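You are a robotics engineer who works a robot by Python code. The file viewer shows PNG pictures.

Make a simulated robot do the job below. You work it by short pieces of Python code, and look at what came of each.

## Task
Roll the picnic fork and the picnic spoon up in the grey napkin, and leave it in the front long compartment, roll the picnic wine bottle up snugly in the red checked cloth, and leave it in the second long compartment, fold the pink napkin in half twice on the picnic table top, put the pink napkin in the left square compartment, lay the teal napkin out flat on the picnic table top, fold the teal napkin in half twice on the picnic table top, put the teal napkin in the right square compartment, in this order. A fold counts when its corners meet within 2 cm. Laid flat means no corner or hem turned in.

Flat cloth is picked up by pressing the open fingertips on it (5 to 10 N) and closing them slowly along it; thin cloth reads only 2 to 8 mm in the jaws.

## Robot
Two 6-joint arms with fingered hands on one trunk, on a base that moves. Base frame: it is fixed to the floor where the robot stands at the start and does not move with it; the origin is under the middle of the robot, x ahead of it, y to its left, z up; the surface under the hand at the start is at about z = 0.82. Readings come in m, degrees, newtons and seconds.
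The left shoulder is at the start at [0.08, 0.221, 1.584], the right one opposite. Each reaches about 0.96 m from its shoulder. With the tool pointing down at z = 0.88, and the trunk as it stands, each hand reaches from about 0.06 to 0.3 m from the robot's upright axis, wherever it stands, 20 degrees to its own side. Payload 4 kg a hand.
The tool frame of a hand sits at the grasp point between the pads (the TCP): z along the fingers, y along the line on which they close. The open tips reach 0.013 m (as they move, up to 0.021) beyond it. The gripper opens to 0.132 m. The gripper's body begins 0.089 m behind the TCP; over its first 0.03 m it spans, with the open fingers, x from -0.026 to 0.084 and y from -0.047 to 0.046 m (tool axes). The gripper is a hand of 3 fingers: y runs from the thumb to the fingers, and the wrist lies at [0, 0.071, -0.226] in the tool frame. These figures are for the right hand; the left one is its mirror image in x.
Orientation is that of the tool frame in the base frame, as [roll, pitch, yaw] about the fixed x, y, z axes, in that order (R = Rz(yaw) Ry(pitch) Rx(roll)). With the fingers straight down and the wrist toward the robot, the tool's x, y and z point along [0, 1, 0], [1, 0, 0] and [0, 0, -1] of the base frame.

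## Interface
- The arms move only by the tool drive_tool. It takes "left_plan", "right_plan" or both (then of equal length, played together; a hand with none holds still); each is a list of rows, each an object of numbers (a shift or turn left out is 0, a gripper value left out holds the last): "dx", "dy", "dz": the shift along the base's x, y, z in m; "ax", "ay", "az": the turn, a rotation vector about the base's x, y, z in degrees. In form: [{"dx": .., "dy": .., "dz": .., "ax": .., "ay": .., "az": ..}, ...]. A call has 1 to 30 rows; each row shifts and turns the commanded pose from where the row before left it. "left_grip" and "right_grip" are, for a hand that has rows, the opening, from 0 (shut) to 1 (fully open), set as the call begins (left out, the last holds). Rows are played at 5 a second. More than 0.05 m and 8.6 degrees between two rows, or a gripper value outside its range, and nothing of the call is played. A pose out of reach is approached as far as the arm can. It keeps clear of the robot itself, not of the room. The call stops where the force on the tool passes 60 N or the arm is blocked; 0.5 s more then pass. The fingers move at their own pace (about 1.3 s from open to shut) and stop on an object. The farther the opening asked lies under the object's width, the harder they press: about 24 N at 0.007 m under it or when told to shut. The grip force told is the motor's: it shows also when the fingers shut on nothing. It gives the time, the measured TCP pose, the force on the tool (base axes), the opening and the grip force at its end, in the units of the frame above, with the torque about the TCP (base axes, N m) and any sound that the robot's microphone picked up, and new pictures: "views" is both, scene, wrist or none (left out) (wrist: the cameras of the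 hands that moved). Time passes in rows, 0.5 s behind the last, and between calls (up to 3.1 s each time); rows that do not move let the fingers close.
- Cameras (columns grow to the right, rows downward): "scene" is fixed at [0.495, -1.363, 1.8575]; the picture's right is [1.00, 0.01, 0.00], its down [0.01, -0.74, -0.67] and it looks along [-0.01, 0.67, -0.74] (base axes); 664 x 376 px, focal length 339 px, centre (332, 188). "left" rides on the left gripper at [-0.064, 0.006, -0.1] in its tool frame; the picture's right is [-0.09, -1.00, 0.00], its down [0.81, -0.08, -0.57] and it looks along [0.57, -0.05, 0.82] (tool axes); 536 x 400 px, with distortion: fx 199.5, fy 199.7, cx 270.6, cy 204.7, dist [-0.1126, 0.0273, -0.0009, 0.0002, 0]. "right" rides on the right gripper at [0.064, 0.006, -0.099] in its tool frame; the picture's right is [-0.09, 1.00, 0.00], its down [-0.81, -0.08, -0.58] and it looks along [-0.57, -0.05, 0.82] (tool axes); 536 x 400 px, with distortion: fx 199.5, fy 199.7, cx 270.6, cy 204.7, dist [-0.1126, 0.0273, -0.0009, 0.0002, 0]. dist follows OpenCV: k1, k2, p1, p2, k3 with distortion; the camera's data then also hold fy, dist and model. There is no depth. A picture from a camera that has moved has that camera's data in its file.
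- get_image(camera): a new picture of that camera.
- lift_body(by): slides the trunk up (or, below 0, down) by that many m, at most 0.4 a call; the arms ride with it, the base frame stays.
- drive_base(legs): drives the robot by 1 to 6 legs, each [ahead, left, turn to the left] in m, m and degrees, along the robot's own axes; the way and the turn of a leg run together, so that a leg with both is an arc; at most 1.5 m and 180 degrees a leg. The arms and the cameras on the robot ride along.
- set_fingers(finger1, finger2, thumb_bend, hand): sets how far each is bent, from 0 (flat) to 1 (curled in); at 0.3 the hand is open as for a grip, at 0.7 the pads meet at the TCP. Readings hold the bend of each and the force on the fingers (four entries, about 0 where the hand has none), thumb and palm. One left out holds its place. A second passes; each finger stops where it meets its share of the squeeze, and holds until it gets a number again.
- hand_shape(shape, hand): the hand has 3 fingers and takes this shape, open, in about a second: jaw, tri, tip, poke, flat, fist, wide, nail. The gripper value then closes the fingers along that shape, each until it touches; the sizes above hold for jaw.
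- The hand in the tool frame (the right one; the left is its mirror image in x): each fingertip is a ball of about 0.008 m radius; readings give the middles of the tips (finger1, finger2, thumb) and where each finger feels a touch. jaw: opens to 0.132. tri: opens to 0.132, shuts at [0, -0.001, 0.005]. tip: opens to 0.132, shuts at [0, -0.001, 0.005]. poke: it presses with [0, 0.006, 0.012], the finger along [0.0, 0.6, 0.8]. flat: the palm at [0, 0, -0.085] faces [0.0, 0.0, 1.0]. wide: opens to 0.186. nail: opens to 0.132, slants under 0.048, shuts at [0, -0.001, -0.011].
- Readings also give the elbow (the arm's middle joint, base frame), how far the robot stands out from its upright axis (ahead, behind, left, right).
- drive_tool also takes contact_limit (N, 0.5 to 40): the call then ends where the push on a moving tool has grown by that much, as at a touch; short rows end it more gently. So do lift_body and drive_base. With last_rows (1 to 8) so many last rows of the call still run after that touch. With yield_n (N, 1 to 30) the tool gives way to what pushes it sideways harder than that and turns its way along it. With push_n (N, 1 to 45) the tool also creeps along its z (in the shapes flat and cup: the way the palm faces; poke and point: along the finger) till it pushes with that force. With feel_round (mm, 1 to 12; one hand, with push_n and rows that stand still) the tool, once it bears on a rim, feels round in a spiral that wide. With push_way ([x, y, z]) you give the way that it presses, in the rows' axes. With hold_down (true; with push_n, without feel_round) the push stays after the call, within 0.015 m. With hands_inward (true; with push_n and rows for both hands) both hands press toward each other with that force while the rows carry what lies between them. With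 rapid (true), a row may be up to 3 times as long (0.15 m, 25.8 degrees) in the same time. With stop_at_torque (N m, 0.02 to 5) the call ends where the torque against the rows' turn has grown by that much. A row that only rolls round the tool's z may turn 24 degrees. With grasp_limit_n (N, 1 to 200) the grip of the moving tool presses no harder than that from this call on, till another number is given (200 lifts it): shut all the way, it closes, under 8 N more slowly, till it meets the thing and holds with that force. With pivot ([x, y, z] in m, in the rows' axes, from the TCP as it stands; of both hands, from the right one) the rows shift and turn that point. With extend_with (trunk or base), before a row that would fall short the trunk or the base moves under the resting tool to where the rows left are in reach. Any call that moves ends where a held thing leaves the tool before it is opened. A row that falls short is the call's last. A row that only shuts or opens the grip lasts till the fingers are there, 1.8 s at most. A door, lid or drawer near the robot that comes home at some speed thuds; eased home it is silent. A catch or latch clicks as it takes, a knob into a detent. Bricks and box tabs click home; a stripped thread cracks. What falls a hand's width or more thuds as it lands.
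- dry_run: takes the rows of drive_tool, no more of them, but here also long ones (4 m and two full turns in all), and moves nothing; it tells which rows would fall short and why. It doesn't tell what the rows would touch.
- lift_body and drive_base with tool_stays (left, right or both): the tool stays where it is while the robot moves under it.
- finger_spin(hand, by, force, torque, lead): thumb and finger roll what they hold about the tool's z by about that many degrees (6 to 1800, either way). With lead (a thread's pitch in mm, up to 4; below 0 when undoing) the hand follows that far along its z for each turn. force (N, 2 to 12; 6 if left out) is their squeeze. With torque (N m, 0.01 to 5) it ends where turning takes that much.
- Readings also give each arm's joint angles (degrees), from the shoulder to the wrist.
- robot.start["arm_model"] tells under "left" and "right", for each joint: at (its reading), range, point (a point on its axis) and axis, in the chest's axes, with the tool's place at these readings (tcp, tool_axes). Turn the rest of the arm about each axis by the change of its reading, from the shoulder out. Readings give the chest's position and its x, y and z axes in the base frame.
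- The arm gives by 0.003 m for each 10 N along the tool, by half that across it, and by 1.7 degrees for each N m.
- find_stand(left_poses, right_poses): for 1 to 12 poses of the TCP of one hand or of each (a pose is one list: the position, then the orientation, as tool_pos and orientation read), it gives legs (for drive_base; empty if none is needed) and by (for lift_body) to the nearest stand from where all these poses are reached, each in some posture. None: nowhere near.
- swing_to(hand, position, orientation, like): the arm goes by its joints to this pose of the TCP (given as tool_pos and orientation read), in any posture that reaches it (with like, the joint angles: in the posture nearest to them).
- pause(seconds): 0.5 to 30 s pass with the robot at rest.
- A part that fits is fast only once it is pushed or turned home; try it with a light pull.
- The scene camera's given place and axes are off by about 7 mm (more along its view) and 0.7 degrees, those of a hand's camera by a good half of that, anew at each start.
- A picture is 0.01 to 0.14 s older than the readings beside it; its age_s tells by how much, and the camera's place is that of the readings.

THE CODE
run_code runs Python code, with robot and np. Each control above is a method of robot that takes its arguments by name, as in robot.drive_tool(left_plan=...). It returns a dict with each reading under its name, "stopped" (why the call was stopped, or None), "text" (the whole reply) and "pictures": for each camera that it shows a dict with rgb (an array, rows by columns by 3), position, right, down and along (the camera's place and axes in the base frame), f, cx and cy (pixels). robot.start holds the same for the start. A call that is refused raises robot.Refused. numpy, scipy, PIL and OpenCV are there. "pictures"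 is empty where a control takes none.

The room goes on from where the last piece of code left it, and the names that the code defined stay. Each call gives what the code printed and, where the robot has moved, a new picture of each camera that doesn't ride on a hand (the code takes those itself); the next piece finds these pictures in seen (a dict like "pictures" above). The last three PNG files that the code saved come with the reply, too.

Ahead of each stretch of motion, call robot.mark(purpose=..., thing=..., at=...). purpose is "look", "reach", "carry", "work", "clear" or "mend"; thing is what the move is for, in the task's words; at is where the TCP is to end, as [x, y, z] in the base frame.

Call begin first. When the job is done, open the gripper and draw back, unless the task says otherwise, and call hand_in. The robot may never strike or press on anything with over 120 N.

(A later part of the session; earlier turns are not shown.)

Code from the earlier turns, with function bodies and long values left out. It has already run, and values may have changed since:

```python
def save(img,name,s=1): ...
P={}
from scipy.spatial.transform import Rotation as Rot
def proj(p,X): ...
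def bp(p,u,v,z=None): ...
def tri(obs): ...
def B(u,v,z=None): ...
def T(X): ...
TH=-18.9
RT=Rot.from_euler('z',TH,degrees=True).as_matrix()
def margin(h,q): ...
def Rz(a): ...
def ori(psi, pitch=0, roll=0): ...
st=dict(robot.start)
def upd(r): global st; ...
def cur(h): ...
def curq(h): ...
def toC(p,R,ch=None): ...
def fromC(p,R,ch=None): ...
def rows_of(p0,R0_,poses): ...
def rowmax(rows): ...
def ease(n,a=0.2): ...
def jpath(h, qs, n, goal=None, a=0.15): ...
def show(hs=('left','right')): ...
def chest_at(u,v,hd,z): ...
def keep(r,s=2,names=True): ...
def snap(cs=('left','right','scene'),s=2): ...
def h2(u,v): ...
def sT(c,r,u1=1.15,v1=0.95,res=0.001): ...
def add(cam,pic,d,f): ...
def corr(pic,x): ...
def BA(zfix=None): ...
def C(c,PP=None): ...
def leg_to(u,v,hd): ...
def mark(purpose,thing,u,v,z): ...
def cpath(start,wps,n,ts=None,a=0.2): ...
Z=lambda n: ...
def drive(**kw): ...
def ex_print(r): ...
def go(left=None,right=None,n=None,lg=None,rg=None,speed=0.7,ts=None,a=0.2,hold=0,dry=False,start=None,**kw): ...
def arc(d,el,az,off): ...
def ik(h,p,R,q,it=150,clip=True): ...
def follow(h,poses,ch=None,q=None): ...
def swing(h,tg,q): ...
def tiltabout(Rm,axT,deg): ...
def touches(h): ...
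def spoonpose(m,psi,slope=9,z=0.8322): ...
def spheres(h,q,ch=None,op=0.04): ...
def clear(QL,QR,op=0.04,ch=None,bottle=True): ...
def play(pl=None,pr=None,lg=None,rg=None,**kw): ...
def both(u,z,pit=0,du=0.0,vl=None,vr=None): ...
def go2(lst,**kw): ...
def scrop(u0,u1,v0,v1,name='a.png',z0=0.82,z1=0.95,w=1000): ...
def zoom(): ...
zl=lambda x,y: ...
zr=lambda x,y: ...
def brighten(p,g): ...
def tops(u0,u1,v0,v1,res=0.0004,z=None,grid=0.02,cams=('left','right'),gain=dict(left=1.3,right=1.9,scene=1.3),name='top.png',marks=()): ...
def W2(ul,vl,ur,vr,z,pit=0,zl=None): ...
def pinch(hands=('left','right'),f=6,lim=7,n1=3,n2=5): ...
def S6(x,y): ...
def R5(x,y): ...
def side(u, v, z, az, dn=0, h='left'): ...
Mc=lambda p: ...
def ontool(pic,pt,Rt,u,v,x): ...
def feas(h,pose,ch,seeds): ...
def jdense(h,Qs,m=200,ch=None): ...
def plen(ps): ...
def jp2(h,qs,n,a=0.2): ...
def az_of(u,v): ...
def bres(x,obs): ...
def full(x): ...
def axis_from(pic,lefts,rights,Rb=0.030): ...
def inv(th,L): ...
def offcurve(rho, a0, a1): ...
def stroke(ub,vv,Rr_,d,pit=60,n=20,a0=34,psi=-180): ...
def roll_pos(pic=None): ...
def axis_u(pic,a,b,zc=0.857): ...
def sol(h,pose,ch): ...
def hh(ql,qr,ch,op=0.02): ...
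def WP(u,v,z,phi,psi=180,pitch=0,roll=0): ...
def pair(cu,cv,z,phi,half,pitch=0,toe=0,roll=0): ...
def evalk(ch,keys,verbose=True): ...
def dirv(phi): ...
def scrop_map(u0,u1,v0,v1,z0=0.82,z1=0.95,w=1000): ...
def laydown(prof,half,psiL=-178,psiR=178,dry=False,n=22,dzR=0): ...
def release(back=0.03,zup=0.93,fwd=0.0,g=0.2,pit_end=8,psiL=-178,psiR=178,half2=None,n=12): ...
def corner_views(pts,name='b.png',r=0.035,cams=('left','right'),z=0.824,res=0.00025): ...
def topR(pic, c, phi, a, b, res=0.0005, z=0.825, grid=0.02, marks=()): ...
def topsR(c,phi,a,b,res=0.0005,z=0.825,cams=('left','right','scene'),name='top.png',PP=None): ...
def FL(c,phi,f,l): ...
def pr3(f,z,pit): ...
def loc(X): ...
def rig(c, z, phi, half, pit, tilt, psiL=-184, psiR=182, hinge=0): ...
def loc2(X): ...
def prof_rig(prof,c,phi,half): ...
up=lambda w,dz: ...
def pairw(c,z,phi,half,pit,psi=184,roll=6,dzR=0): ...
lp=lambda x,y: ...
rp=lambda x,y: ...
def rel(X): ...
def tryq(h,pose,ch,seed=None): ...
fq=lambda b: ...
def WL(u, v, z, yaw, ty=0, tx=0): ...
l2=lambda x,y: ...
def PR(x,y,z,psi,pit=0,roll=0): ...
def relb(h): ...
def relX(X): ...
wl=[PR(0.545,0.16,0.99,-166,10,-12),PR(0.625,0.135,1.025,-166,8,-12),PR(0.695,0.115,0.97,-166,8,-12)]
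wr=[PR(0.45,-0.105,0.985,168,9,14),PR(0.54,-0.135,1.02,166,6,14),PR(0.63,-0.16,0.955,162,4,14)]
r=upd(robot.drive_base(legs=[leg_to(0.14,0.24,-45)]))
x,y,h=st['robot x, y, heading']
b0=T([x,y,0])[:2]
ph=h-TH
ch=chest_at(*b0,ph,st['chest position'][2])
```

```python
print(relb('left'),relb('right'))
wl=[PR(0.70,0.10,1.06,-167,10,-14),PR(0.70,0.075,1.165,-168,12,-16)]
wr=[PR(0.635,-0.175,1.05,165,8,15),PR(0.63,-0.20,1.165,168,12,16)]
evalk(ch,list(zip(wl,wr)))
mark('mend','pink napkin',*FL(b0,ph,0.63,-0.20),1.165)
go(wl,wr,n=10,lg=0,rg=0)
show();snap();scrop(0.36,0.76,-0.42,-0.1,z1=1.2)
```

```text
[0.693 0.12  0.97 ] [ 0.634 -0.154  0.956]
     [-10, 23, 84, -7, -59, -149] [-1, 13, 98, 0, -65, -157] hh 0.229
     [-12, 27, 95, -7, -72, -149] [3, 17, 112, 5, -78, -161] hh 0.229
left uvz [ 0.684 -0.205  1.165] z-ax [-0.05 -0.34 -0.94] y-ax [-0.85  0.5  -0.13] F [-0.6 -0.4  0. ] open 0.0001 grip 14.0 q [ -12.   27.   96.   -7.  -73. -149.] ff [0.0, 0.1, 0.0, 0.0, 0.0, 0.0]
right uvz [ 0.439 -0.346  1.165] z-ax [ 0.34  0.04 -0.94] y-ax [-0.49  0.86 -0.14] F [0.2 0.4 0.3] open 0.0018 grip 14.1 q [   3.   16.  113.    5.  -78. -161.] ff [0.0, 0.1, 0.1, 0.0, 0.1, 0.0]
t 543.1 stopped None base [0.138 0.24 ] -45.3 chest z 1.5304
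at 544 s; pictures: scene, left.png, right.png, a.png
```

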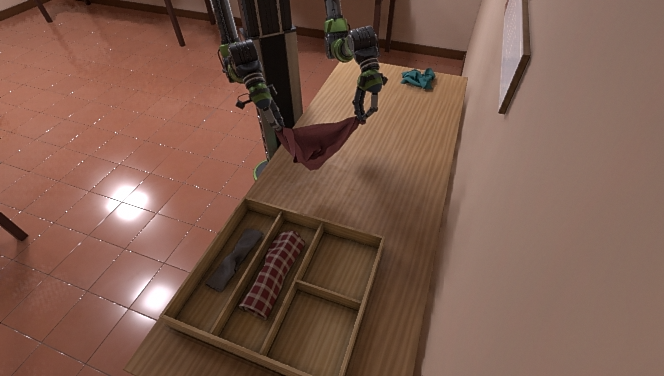

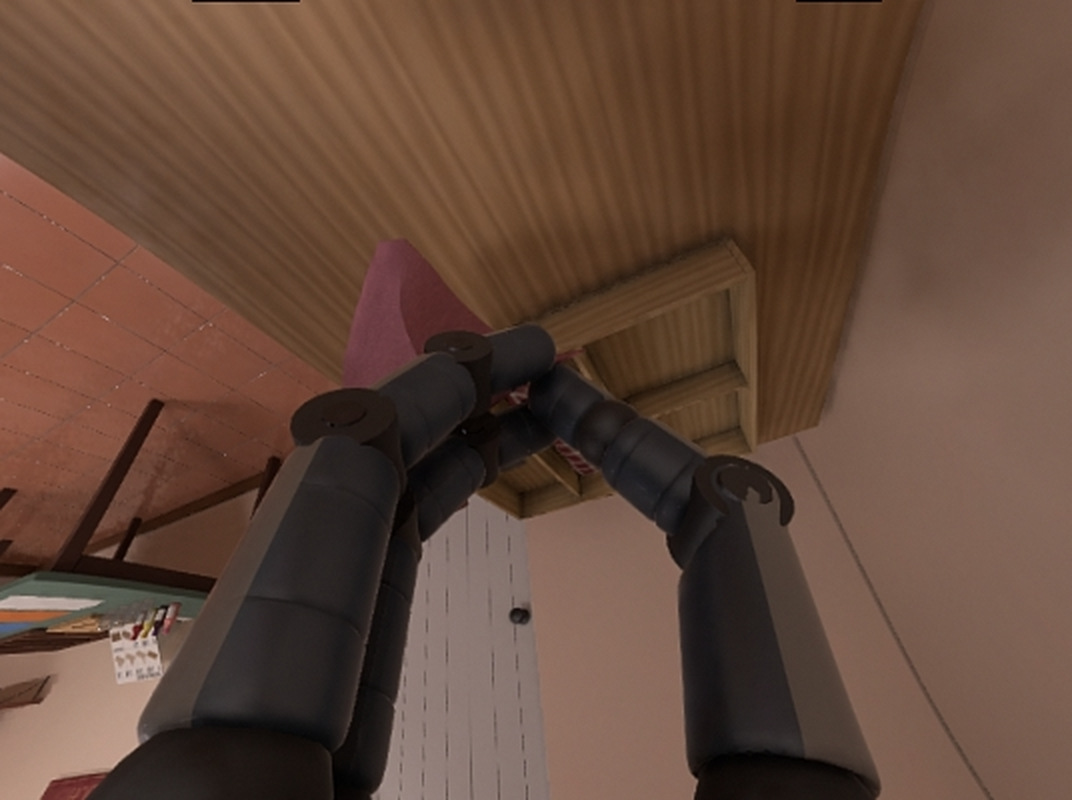

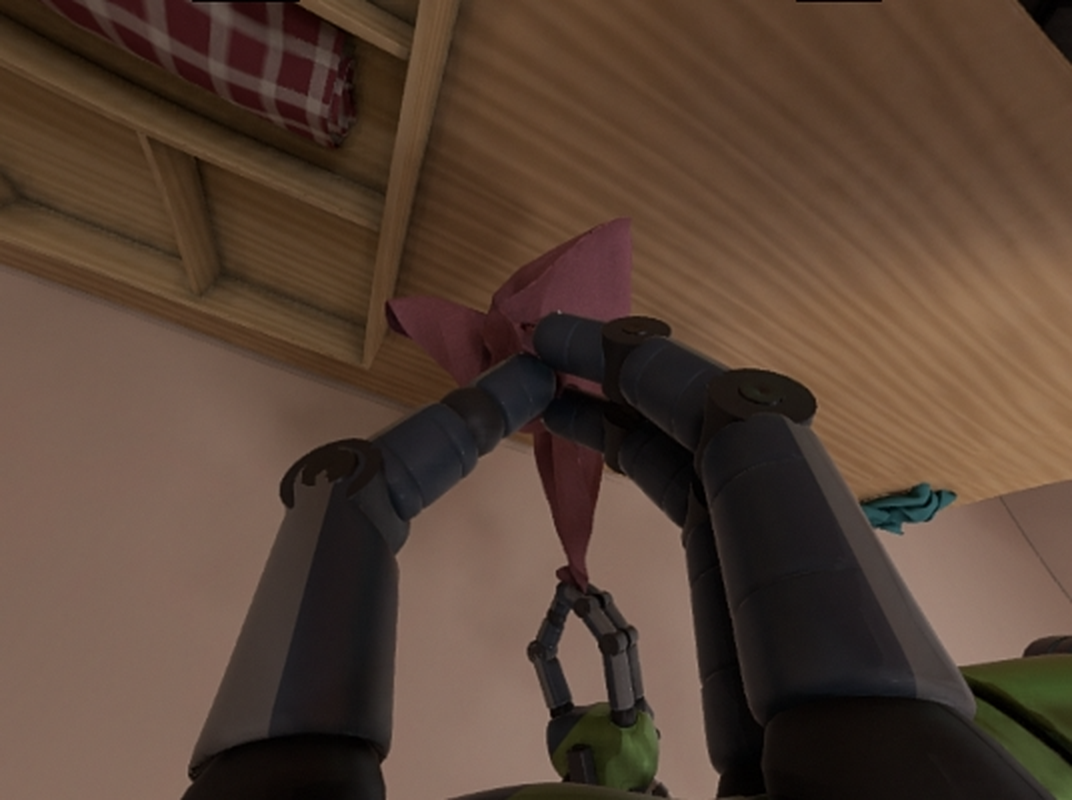

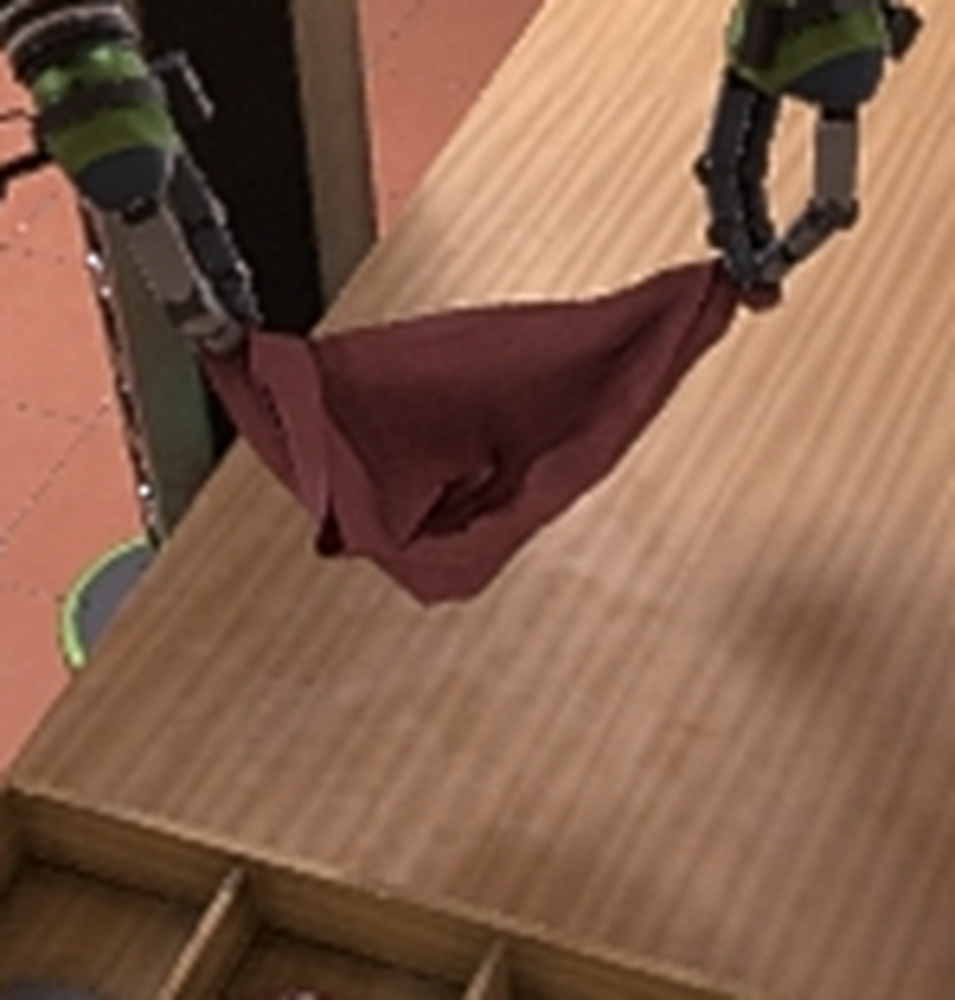

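```python
m=scrop_map(0.36,0.76,-0.42,-0.1,z1=1.2)
import itertools
for a_,b_,c_ in itertools.product([(378,241),(408,240)],[(630,218)],[(428,607),(478,595)]):
    X,e=tri([(C('left'),*h2(*a_)),(C('right'),*h2(*b_)),(C('scene'),*m(*c_))]);print(a_,c_,relX(X),np.round(e,4))
for a_ in [(378,241),(408,240)]:
  for c_ in [(428,607),(478,595)]:
    X,e=tri([(C('left'),*h2(*a_)),(C('scene'),*m(*c_))]);print('ls',a_,c_,relX(X),np.round(e,4))
for c_ in [(428,607),(478,595),(330,550),(400,545)]:
    X,e=tri([(C('right'),*h2(630,218)),(C('scene'),*m(*c_))]);print('rs',c_,relX(X),np.round(e,4))
save(np.clip(P['left']['rgb'][100:220,150:300]*2.0,0,255).astype(np.uint8),'left.png',7)
save(np.clip(P['right']['rgb'][90:230,180:340]*2.3,0,255).astype(np.uint8),'right.png',6.5)
save(np.clip(P['scene']['rgb'][110:180,270:370]*2.2,0,255).astype(np.uint8),'a.png',10)
```

```text
(378, 241) (428, 607) [ 0.611 -0.084  0.88 ] [0.015 0.008 0.017]
(378, 241) (478, 595) [ 0.614 -0.072  0.884] [0.007 0.019 0.019]
(408, 240) (428, 607) [ 0.622 -0.082  0.881] [0.03  0.01  0.025]
(408, 240) (478, 595) [ 0.625 -0.07   0.885] [0.024 0.022 0.023]
ls (378, 241) (428, 607) [ 0.608 -0.08   0.883] [0.015 0.015]
ls (378, 241) (478, 595) [ 0.618 -0.059  0.902] [0.005 0.005]
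ls (408, 240) (428, 607) [ 0.629 -0.077  0.893] [0.027 0.027]
ls (408, 240) (478, 595) [ 0.637 -0.056  0.91 ] [0.016 0.016]
rs (428, 607) [ 0.614 -0.099  0.904] [0.005 0.005]
rs (478, 595) [ 0.614 -0.076  0.892] [0.018 0.018]
rs (330, 550) [ 0.61  -0.148  0.978] [0.004 0.004]
rs (400, 545) [ 0.61  -0.118  0.954] [0.012 0.012]
at 544 s; pictures: left.png, right.png, a.png
```

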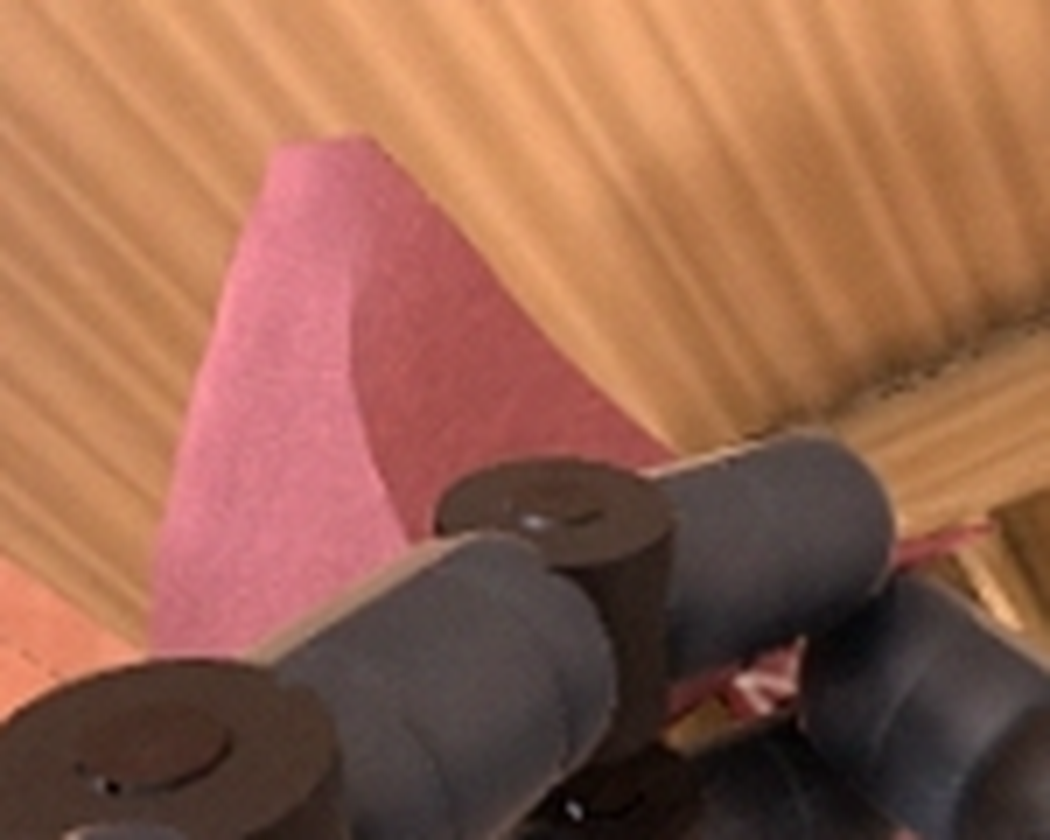

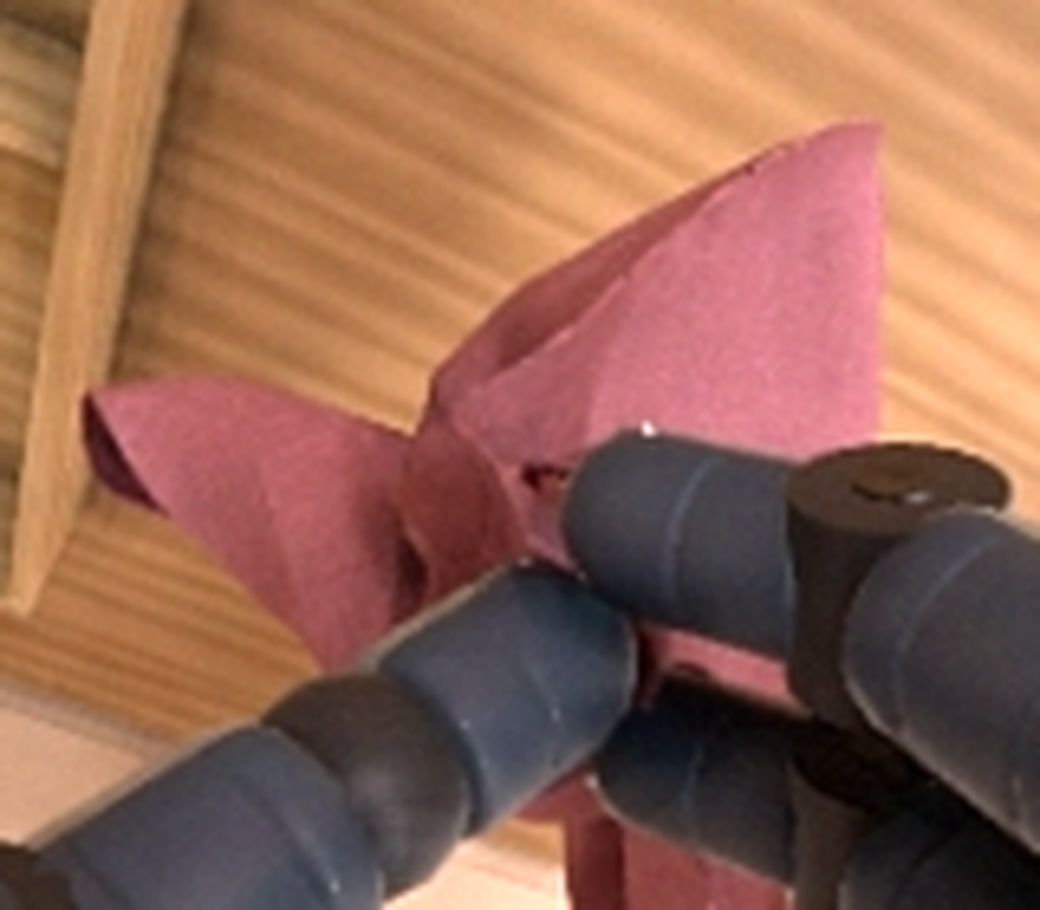

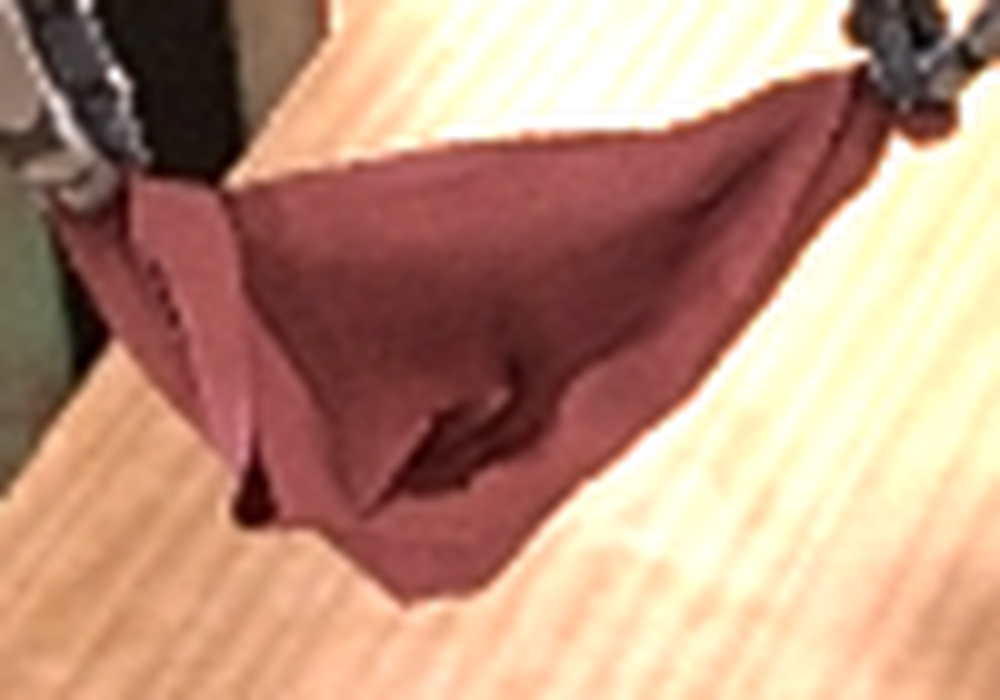

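```python
wl=[PR(0.755,0.09,1.115,-168,16,-15),PR(0.69,0.105,1.082,-168,17,-14),PR(0.60,0.13,1.05,-167,17,-13),PR(0.53,0.155,0.995,-166,17,-12),PR(0.485,0.17,0.935,-164,16,-10)]
wr=[PR(0.685,-0.185,1.115,168,16,16),PR(0.615,-0.165,1.082,168,17,16),PR(0.52,-0.135,1.045,168,17,15),PR(0.445,-0.105,0.98,168,16,14),PR(0.39,-0.085,0.895,168,14,12)]
evalk(ch,list(zip(wl,wr)))
mark('mend','pink napkin',*FL(b0,ph,0.39,-0.085),0.895)
go(wl,wr,n=22,lg=0,rg=0,a=0.12,ts=[0,1.1,2.1,3.2,4.3,5.4])
show();snap();scrop(0.30,0.70,-0.30,0.08,z1=0.95)
```

```text
[-10, 30, 80, -8, -56, -148] [1, 18, 99, 2, -62, -159] hh 0.227
     [-10, 18, 93, -10, -56, -148] [-2, 6, 109, -1, -60, -156] hh 0.221
     [-9, 3, 107, -10, -56, -148] [-9, -9, 119, -8, -55, -149] hh 0.217
     [-8, -9, 111, -11, -48, -147] [-19, -20, 118, -21, -47, -133] hh 0.212
     [-8, -16, 107, -16, -40, -142] [-30, -24, 107, -37, -41, -112] hh 0.197
left uvz [0.6   0.016 0.934] z-ax [ 0.08 -0.32 -0.94] y-ax [-0.88  0.43 -0.22] F [-0.   1.3  0.1] open 0.0001 grip 13.6 q [  -8.  -16.  108.  -16.  -39. -142.] ff [0.0, 0.0, 0.0, 0.1, 0.0, 0.0]
right uvz [ 0.351 -0.097  0.895] z-ax [ 0.31 -0.03 -0.95] y-ax [-0.49  0.85 -0.19] F [ 0.2 -0.5  0.1] open 0.0018 grip 13.7 q [ -30.  -25.  108.  -38.  -42. -111.] ff [0.1, 0.0, 0.0, 0.0, 0.1, 0.1]
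t 549.1 stopped None base [0.138 0.24 ] -45.3 chest z 1.5307
at 551 s; pictures: scene, left.png, right.png, a.png
```

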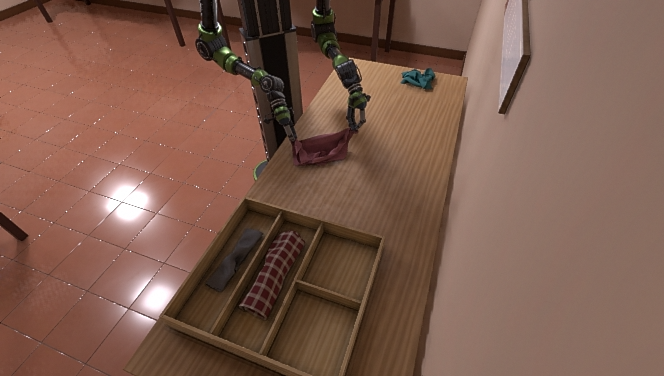

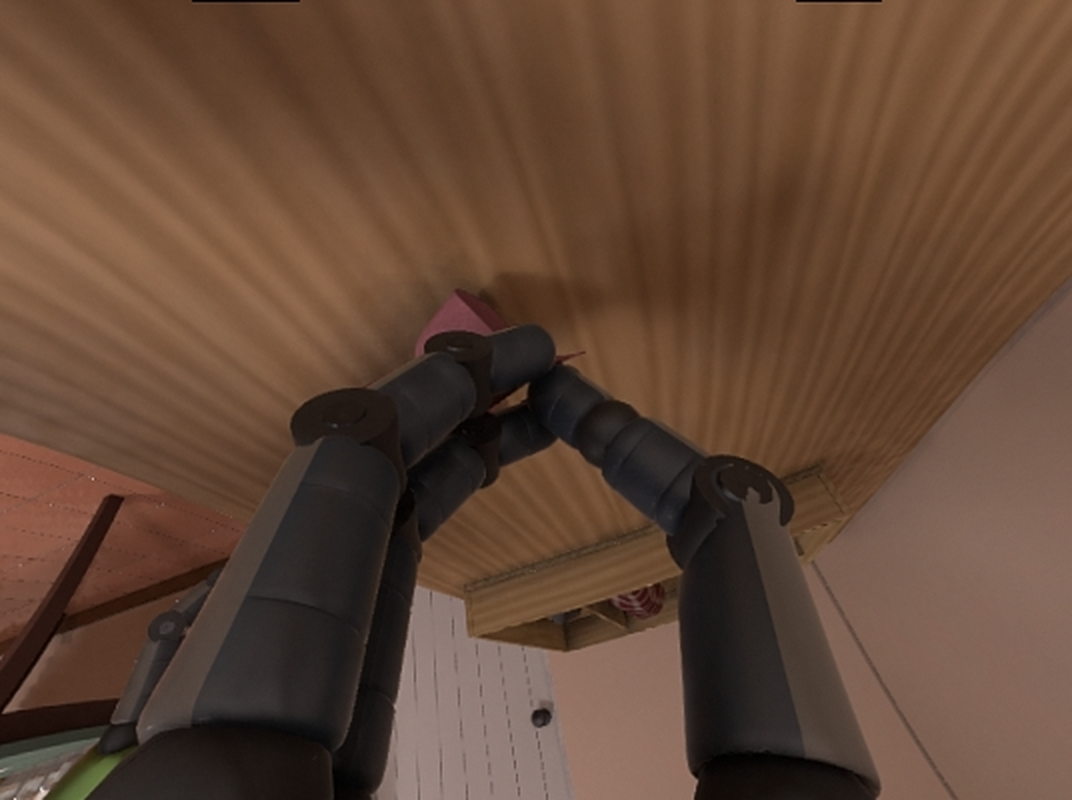

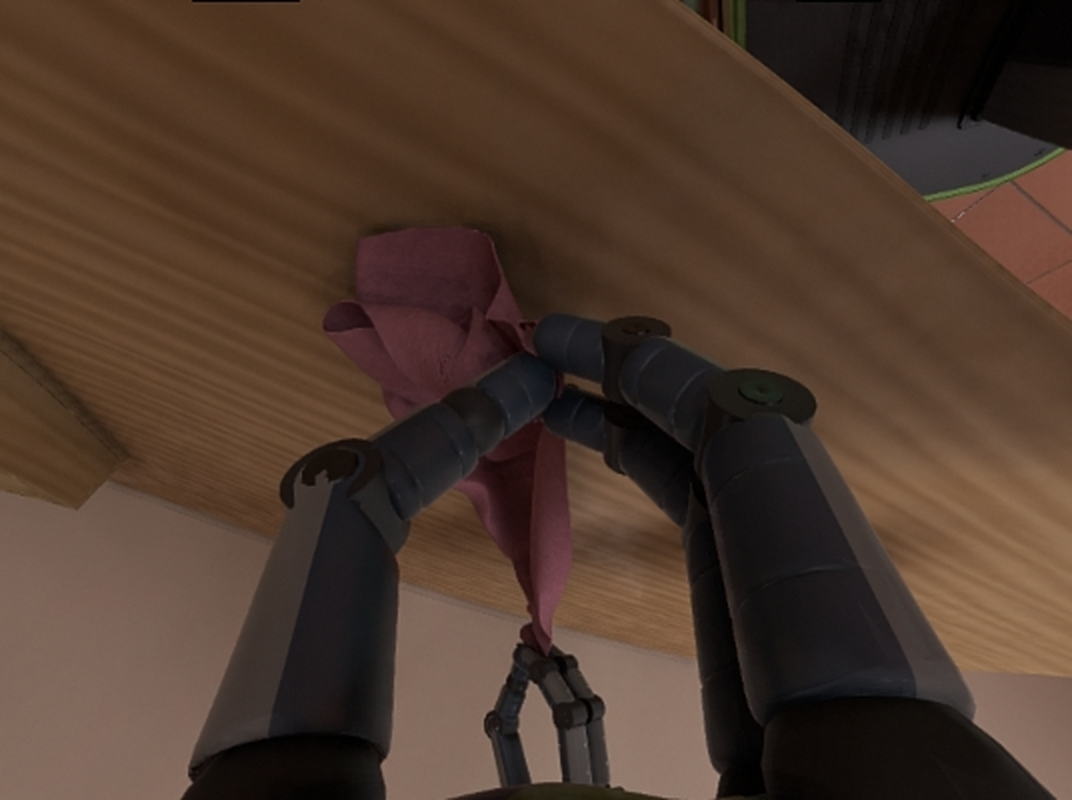

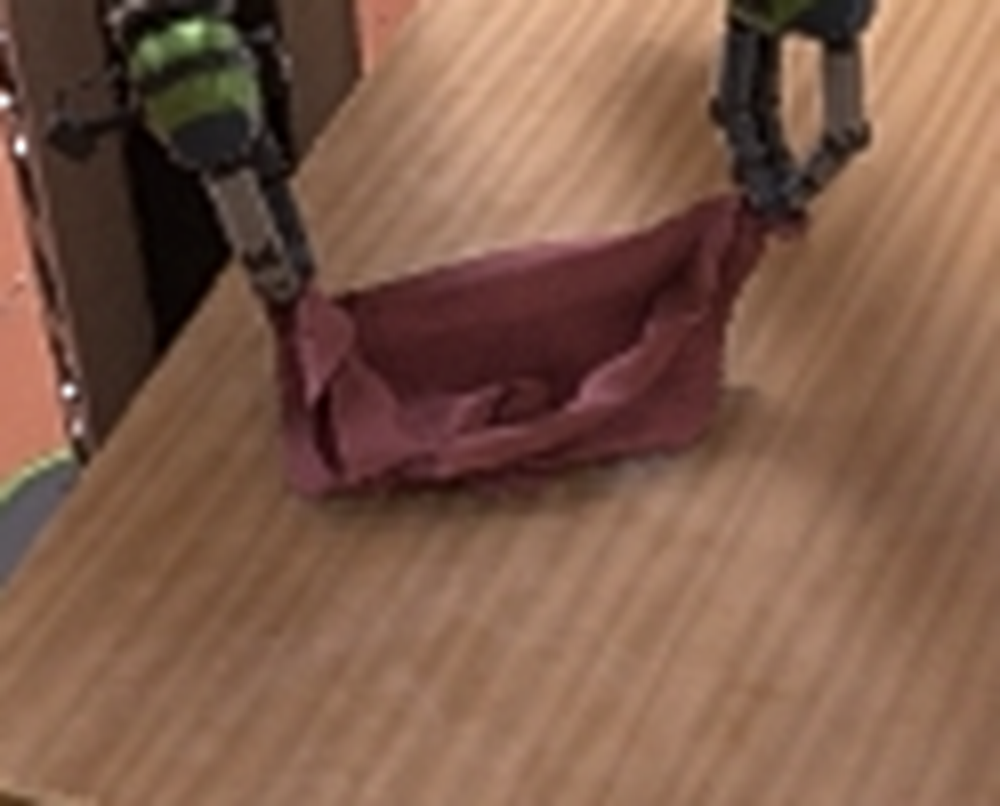

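```python
for x,z,p,rl in((0.58,1.30,15,-20),(0.60,1.32,20,-25),(0.62,1.33,25,-30),(0.62,1.33,15,-35)):
    print(x,z,p,rl,end='');evalk(ch,[(PR(x,0.06,z,-168,p,rl),PR(x-0.02,-0.25,1.08,165,10,42))])
for psi in(130,150,165,180,195):
  for rl in(30,45):
    R=Rz(psi-180)@ori(180,5,rl);w=(B(*FL(b0,ph,0.58,-0.06),1.03),RT@Rz(ph)@R);print(psi,rl,fq(tryq('right',w,ch)))
```

```text
0.58 1.3 15 -20     [-16, 25, 126, -9, -98, -146] [23, 5, 106, 37, -72, -167] hh 0.286
0.6 1.32 20 -25     [-14, 26, 127, -7, -94, -142] [22, 8, 102, 37, -71, -167] hh 0.292
0.62 1.33 25 -30     [-13, 25, 126, -6, -87, -138] [21, 11, 99, 36, -69, -166] hh 0.297
0.62 1.33 15 -35     [-8, 29, 121, 6, -94, -137] [21, 11, 99, 36, -69, -166] hh 0.317
130 30 [-24, 2, 104, -38, -70, -92]
130 45 [-22, -5, 106, -39, -54, -79]
150 30 [-17, 1, 106, -19, -58, -118]
150 45 [-12, -5, 106, -8, -42, -116]
165 30 [-11, 2, 104, 0, -54, -141]
165 45 [-5, -1, 102, 19, -44, -147]
180 30 [-7, 5, 101, 18, -57, -163]
180 45 [-1, 4, 96, 38, -52, -170]
195 30 [-4, 10, 95, 32, -63, -172] X0.052
195 45 [1, 11, 88, 49, -63, -172] X0.072
at 551 s; pictures: none, as the robot has not moved
```

```python
for x,y,z,psi,p,rl in((0.60,0.12,1.32,-170,15,20),(0.60,0.12,1.32,-170,25,15),(0.62,0.14,1.32,-165,25,25),(0.62,0.14,1.32,-175,20,10)):
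    print(x,z,p,rl,end='');evalk(ch,[(PR(x,y,z,psi,p,rl),PR(0.58,-0.22,1.08,160,8,40))])
```

```text
0.6 1.32 15 20     [-25, 31, 118, -38, -97, -172] X0.035 [17, 8, 104, 28, -72, -158] hh 0.247
0.6 1.32 25 15     [-24, 25, 125, -34, -88, -172] X0.011 [17, 8, 104, 28, -72, -158] hh 0.252
0.62 1.32 25 25     [-24, 26, 120, -42, -84, -172] X0.019 [17, 8, 104, 28, -72, -158] hh 0.250
0.62 1.32 20 10     [-17, 29, 122, -23, -93, -172] X0.028 [17, 8, 104, 28, -72, -158] hh 0.276
at 551 s; pictures: none, as the robot has not moved
```

```python
wl=[PR(0.49,0.168,0.945,-164,16,-9),PR(0.55,0.12,1.10,-161,18,0),PR(0.61,0.09,1.32,-158,20,12)]
wr=[PR(0.385,-0.09,0.90,168,14,12),PR(0.43,-0.19,0.99,165,12,25),PR(0.57,-0.25,1.08,160,8,40)]
evalk(ch,list(zip(wl,wr)))
mark('mend','pink napkin',*FL(b0,ph,0.61,0.09),1.32)
go(wl,wr,n=20,lg=0,rg=0.45,ts=[0,1.2,3,5.5])
show();snap();scrop(0.45,0.78,-0.3,-0.05,z1=1.36)
```

```text
[-9, -15, 108, -18, -42, -142] [-29, -25, 109, -37, -41, -113] hh 0.200
     [-20, 1, 119, -31, -71, -141] [10, -22, 121, 18, -51, -167] hh 0.271
     [-27, 31, 117, -43, -95, -161] [21, 8, 104, 31, -74, -161] hh 0.245
left uvz [ 0.628 -0.132  1.323] z-ax [ 0.38 -0.1  -0.92] y-ax [-0.83  0.41 -0.39] F [0.6 0.3 0.1] open 0.0001 grip 13.9 q [ -28.   31.  118.  -44.  -95. -161.] ff [0.1, 0.1, 0.0, 0.0, 0.1, 0.0]
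right uvz [ 0.362 -0.342  1.08 ] z-ax [ 0.55  0.35 -0.76] y-ax [-0.41  0.9   0.12] F [-0.2  0.5 -0.4] open 0.0593 grip 0.1 q [  21.    8.  105.   31.  -75. -161.] ff [0.0, 0.1, 0.1, 0.0, 0.1, 0.0]
t 555.5 stopped None base [0.138 0.24 ] -45.3 chest z 1.5308
at 557 s; pictures: scene, left.png, right.png, a.png
```

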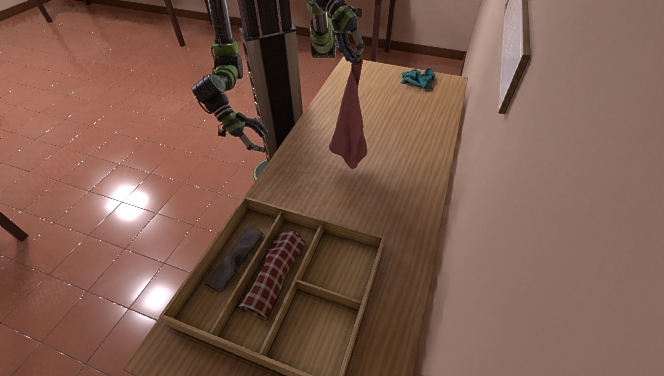

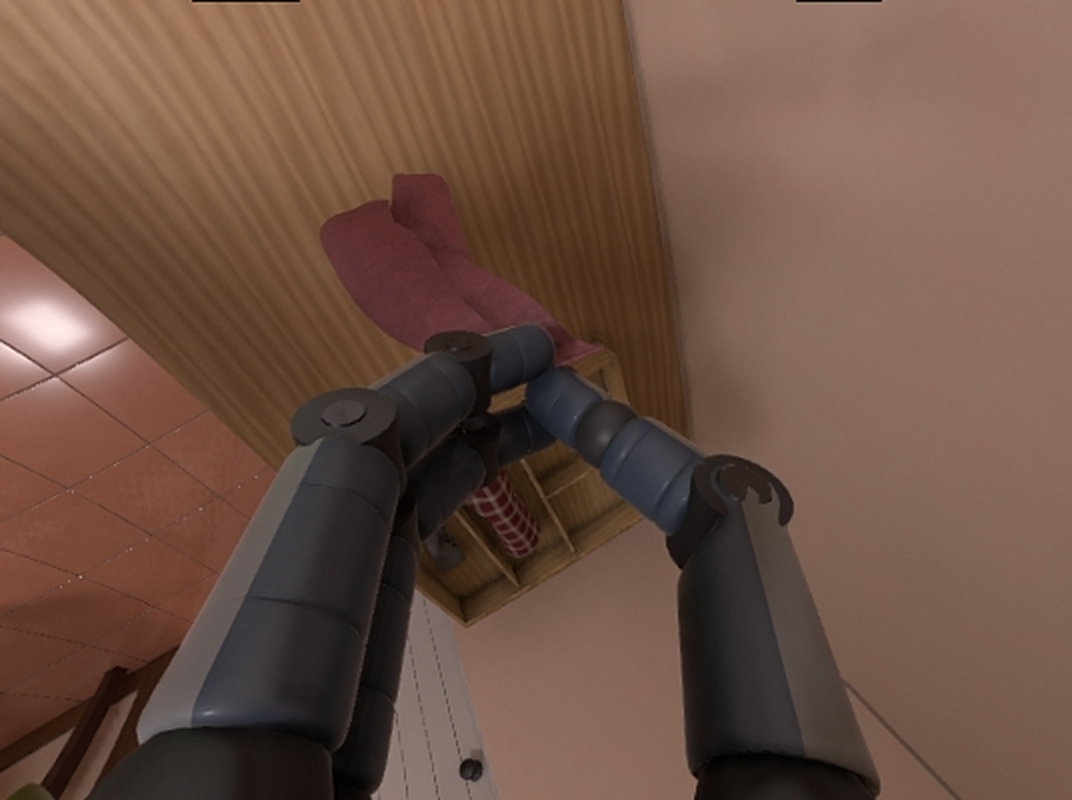

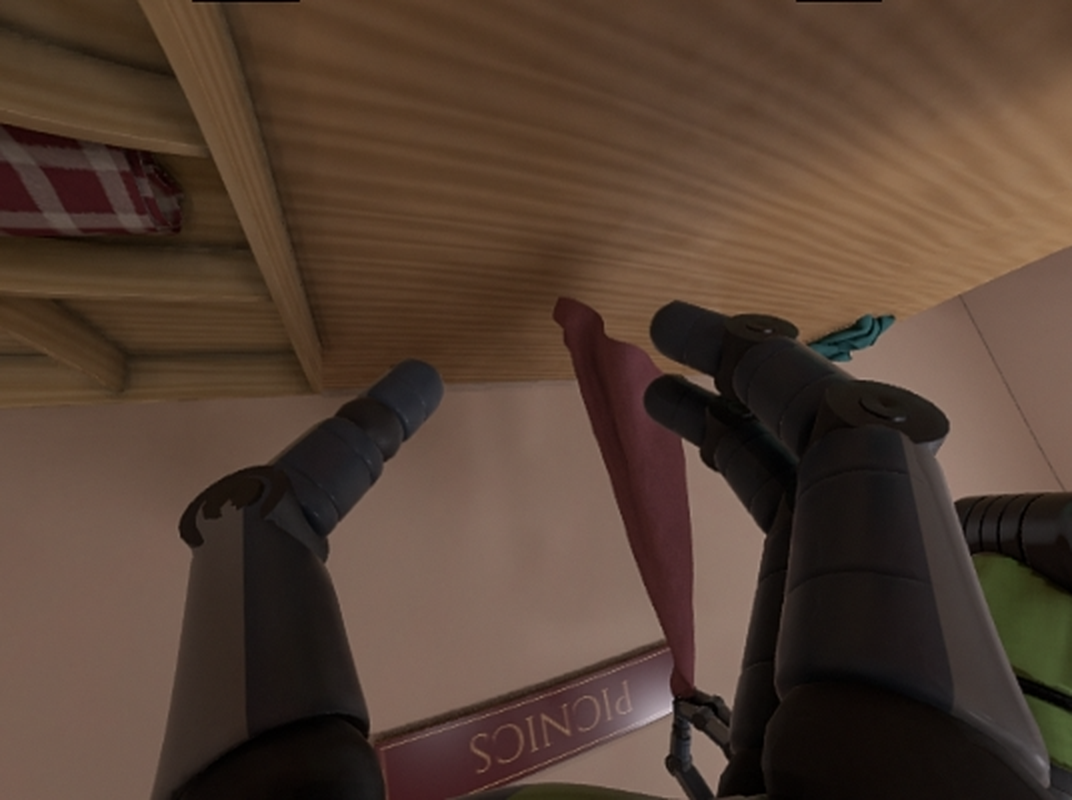

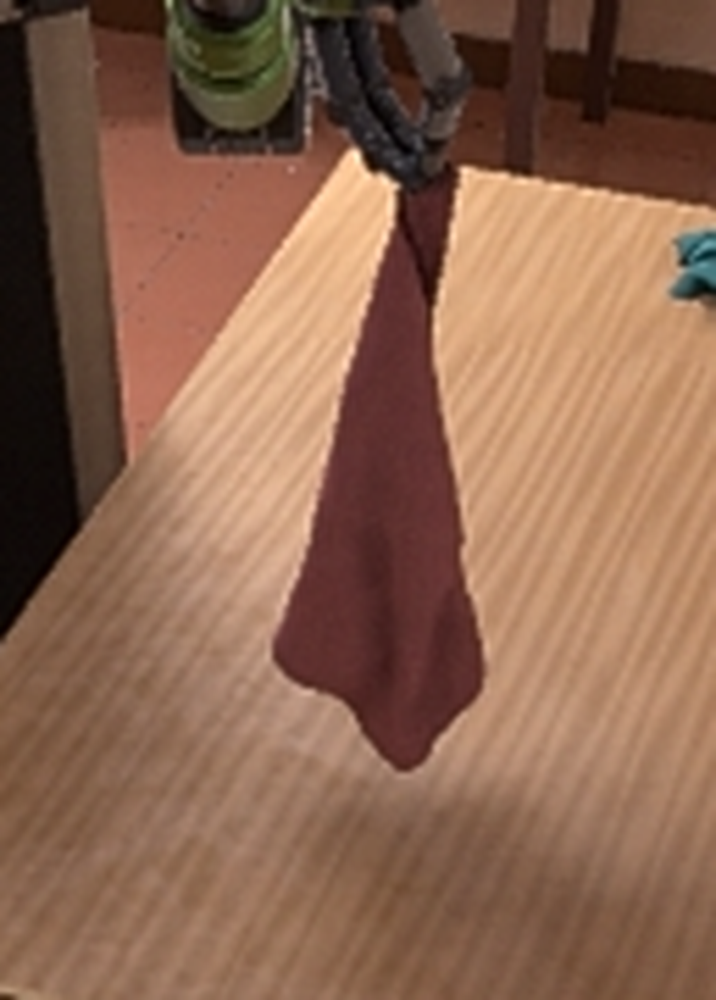

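```python
snap()
save(np.clip(P['left']['rgb'][70:200,145:315]*2.3,0,255).astype(np.uint8),'left.png',6.5)
save(np.clip(P['right']['rgb'][135:360,255:375][::-1,::-1]*2.6,0,255).astype(np.uint8),'right.png',4.8)
save(np.clip(P['scene']['rgb'][55:180,310:390]*2.2,0,255).astype(np.uint8),'a.png',8)
```

```text
at 559 s; pictures: left.png, right.png, a.png
```

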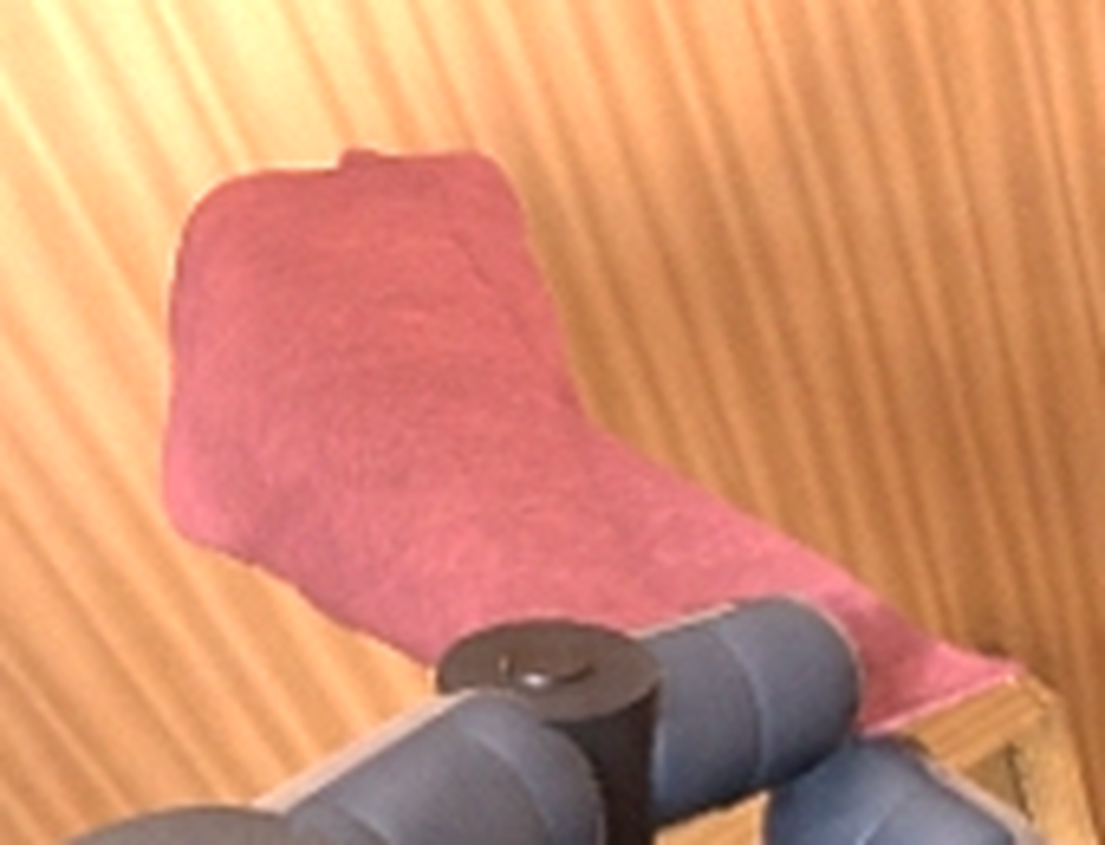

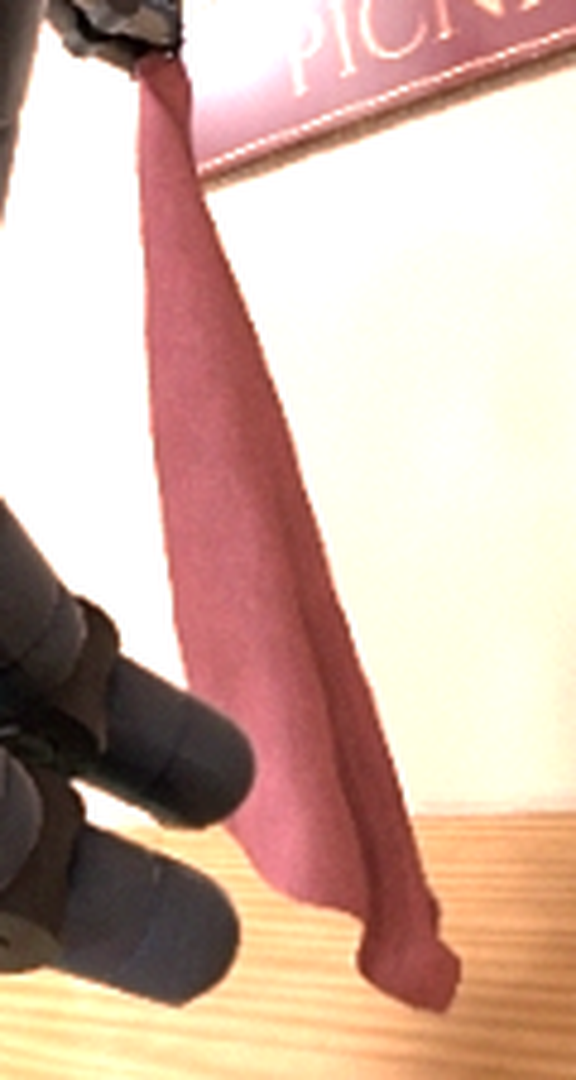

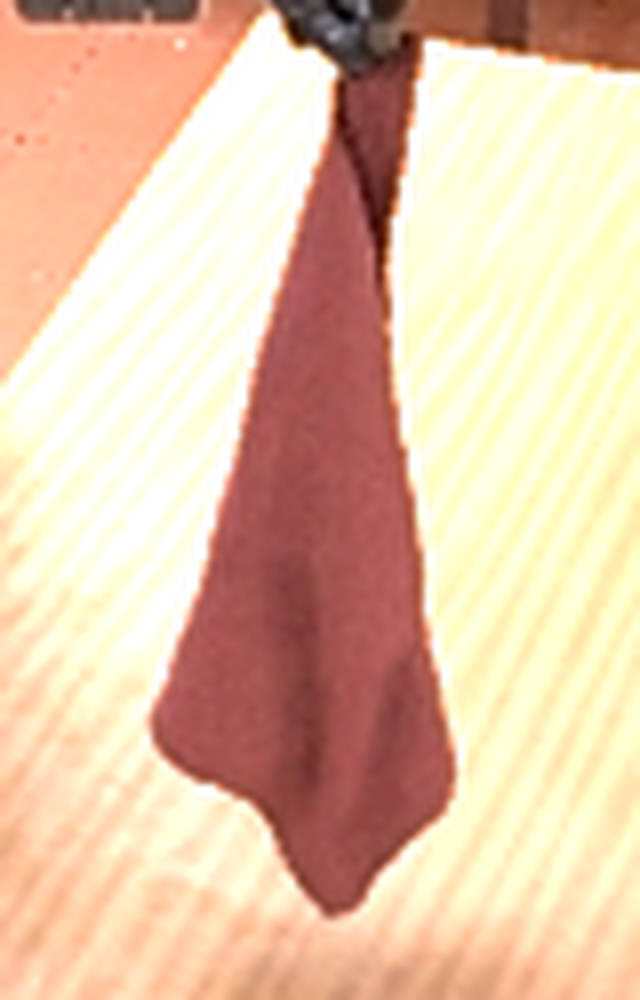

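```python
sp=lambda x,y:(310+(x+.5)/8-.5,55+(y+.5)/8-.5);rp=lambda x,y:(374-((x+.5)/4.8-.5),359-((y+.5)/4.8-.5));lp=lambda x,y:(145+(x+.5)/6.5-.5,70+(y+.5)/6.5-.5)
print(relb('left'))
for a_,b_ in(((335,915),(440,1010)),((335,915),(370,975)),((455,790),(440,920)),((455,790),(460,970)),((155,725),(270,890)),((260,805),(360,920))):
    X,e=tri([(C('scene'),*sp(*a_)),(C('right'),*rp(*b_))]);print(a_,b_,relX(X),T(X).round(3),np.round(e,4),'in left',((proj(C('left'),X)-[145,70])*6.5).round())
```

```text
[0.609 0.087 1.323]
(335, 915) (440, 1010) [0.643 0.074 0.867] [ 0.643 -0.165  0.867] [0.001 0.001] in left [407. 328.]
(335, 915) (370, 975) [0.627 0.086 0.875] [ 0.64  -0.145  0.875] [0.019 0.019] in left [377. 285.]
(455, 790) (440, 920) [0.655 0.129 0.911] [ 0.69  -0.134  0.911] [0.024 0.024] in left [501. 208.]
(455, 790) (460, 970) [0.652 0.126 0.893] [ 0.685 -0.134  0.893] [0.038 0.038] in left [480. 209.]
(155, 725) (270, 890) [0.574 0.006 0.977] [ 0.546 -0.163  0.977] [0.006 0.006] in left [180. 521.]
(260, 805) (360, 920) [0.612 0.046 0.936] [ 0.601 -0.162  0.936] [0.004 0.004] in left [323. 408.]
at 559 s; pictures: none, as the robot has not moved
```

```python
def PJ(x,y,z,psi,el,az):
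    # tool z tilted by el from straight down toward azimuth az (robot axes), spun by psi
    a=np.radians(az);R=Rot.from_rotvec(np.radians(el)*np.array([np.sin(a),-np.cos(a),0])).as_matrix()@ori(psi)
    return B(*FL(b0,ph,x,y),z),RT@Rz(ph)@R
print((Rz(-ph)@RT.T@PJ(0.5,0,1,180,30,0)[1])[:,2].round(2))
q=curq('left')
for psi in(-140,-110,-80,-50,-20,10,40,70,100,130):
    for el in range(10,80,5):
        q1,e=ik('left',*toC(*PJ(0.63,0.06,1.31,psi,el,-15),ch),q,it=100)
        if e<1e-3 and margin('left',q1)>4:break
    q=q1;print(psi,el,q.round())
for x,y,z,psi,el,az in((0.57,0.0,1.02,100,50,10),(0.57,0.0,1.02,110,45,30),(0.50,-0.04,1.08,110,45,30),(0.57,0.0,1.02,130,45,45),(0.57,0.0,1.02,130,60,45)):
    print(psi,el,az,fq(tryq('right',PJ(x,y,z,psi,el,az),ch)))
```

```text
[ 0.5  -0.   -0.87]
-140 10 [ -23.   40.  105.  -39. -109. -139.]
-110 30 [ -26.   34.  112.  -49. -111. -106.]
-80 55 [ -26.   24.  121.  -45. -110.  -66.]
-50 70 [ -23.   18.  126.  -28. -109.  -31.]
-20 75 [ -18.   16.  128.   -5. -109.   -3.]
10 75 [ -13.   15.  128.   18. -105.   23.]
40 60 [  -9.   22.  124.   38. -110.   56.]
70 40 [  -8.   29.  117.   47. -109.   94.]
100 15 [  -9.   38.  107.   42. -109.  131.]
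130 10 [ -12.   37.  109.   24. -102.  155.]
100 50 10 [-40, 3, 94, -59, -83, -41]
110 45 30 [-32, 0, 101, -43, -72, -59]
110 45 30 [-33, -10, 122, -42, -81, -66]
130 45 45 [-26, -2, 103, -32, -56, -80]
130 60 45 [-24, -8, 101, -37, -37, -65]
at 559 s; pictures: none, as the robot has not moved
```

```python
q=curq('left');qs=[]
for psi,el in((-125,28),(-90,52),(-55,70),(-20,76),(10,75),(40,64)):
    q,e=ik('left',*toC(*PJ(0.63,0.06,1.31,psi,el,-15),ch),q,it=100);qs.append(q);print(q.round(),round(e,4))
Rw=PJ(0.49,-0.11,1.13,125,48,38);qr=tryq('right',Rw,ch,curq('right'));print(fq(qr),[round(hh(q,qr[0],ch),3) for q in qs])
n=30
pl=jp2('left',qs,n,a=0.12);pr=cpath(cur('right'),[Rw],n)
print(rowmax(rows_of(*cur('left'),pl)),rowmax(rows_of(*cur('right'),pr)))
d_=robot.dry_run(left_plan=rows_of(*cur('left'),pl),right_plan=rows_of(*cur('right'),pr));print('\n'.join(l for l in d_['text'].split('\n') if 'fingertips' not in l))
```

```text
[ -25.   32.  114.  -45. -104. -119.] 0.0
[ -26.   24.  121.  -48. -107.  -75.] 0.0
[ -24.   18.  126.  -31. -107.  -35.] 0.0
[ -18.   16.  128.   -5. -108.   -3.] 0.0
[ -13.   15.  128.   18. -105.   23.] 0.0
[  -9.   19.  125.   37. -106.   53.] 0.0
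[-15, -18, 135, -25, -65, -92] [np.float64(0.13), np.float64(0.136), np.float64(0.163), np.float64(0.176), np.float64(0.192), np.float64(0.192)]
(np.float64(0.00860353847620638), np.float64(8.19806909668616)) (np.float64(0.006609950635913918), np.float64(1.3909330334122192))
every row is in reach
at 559 s; pictures: scene
```

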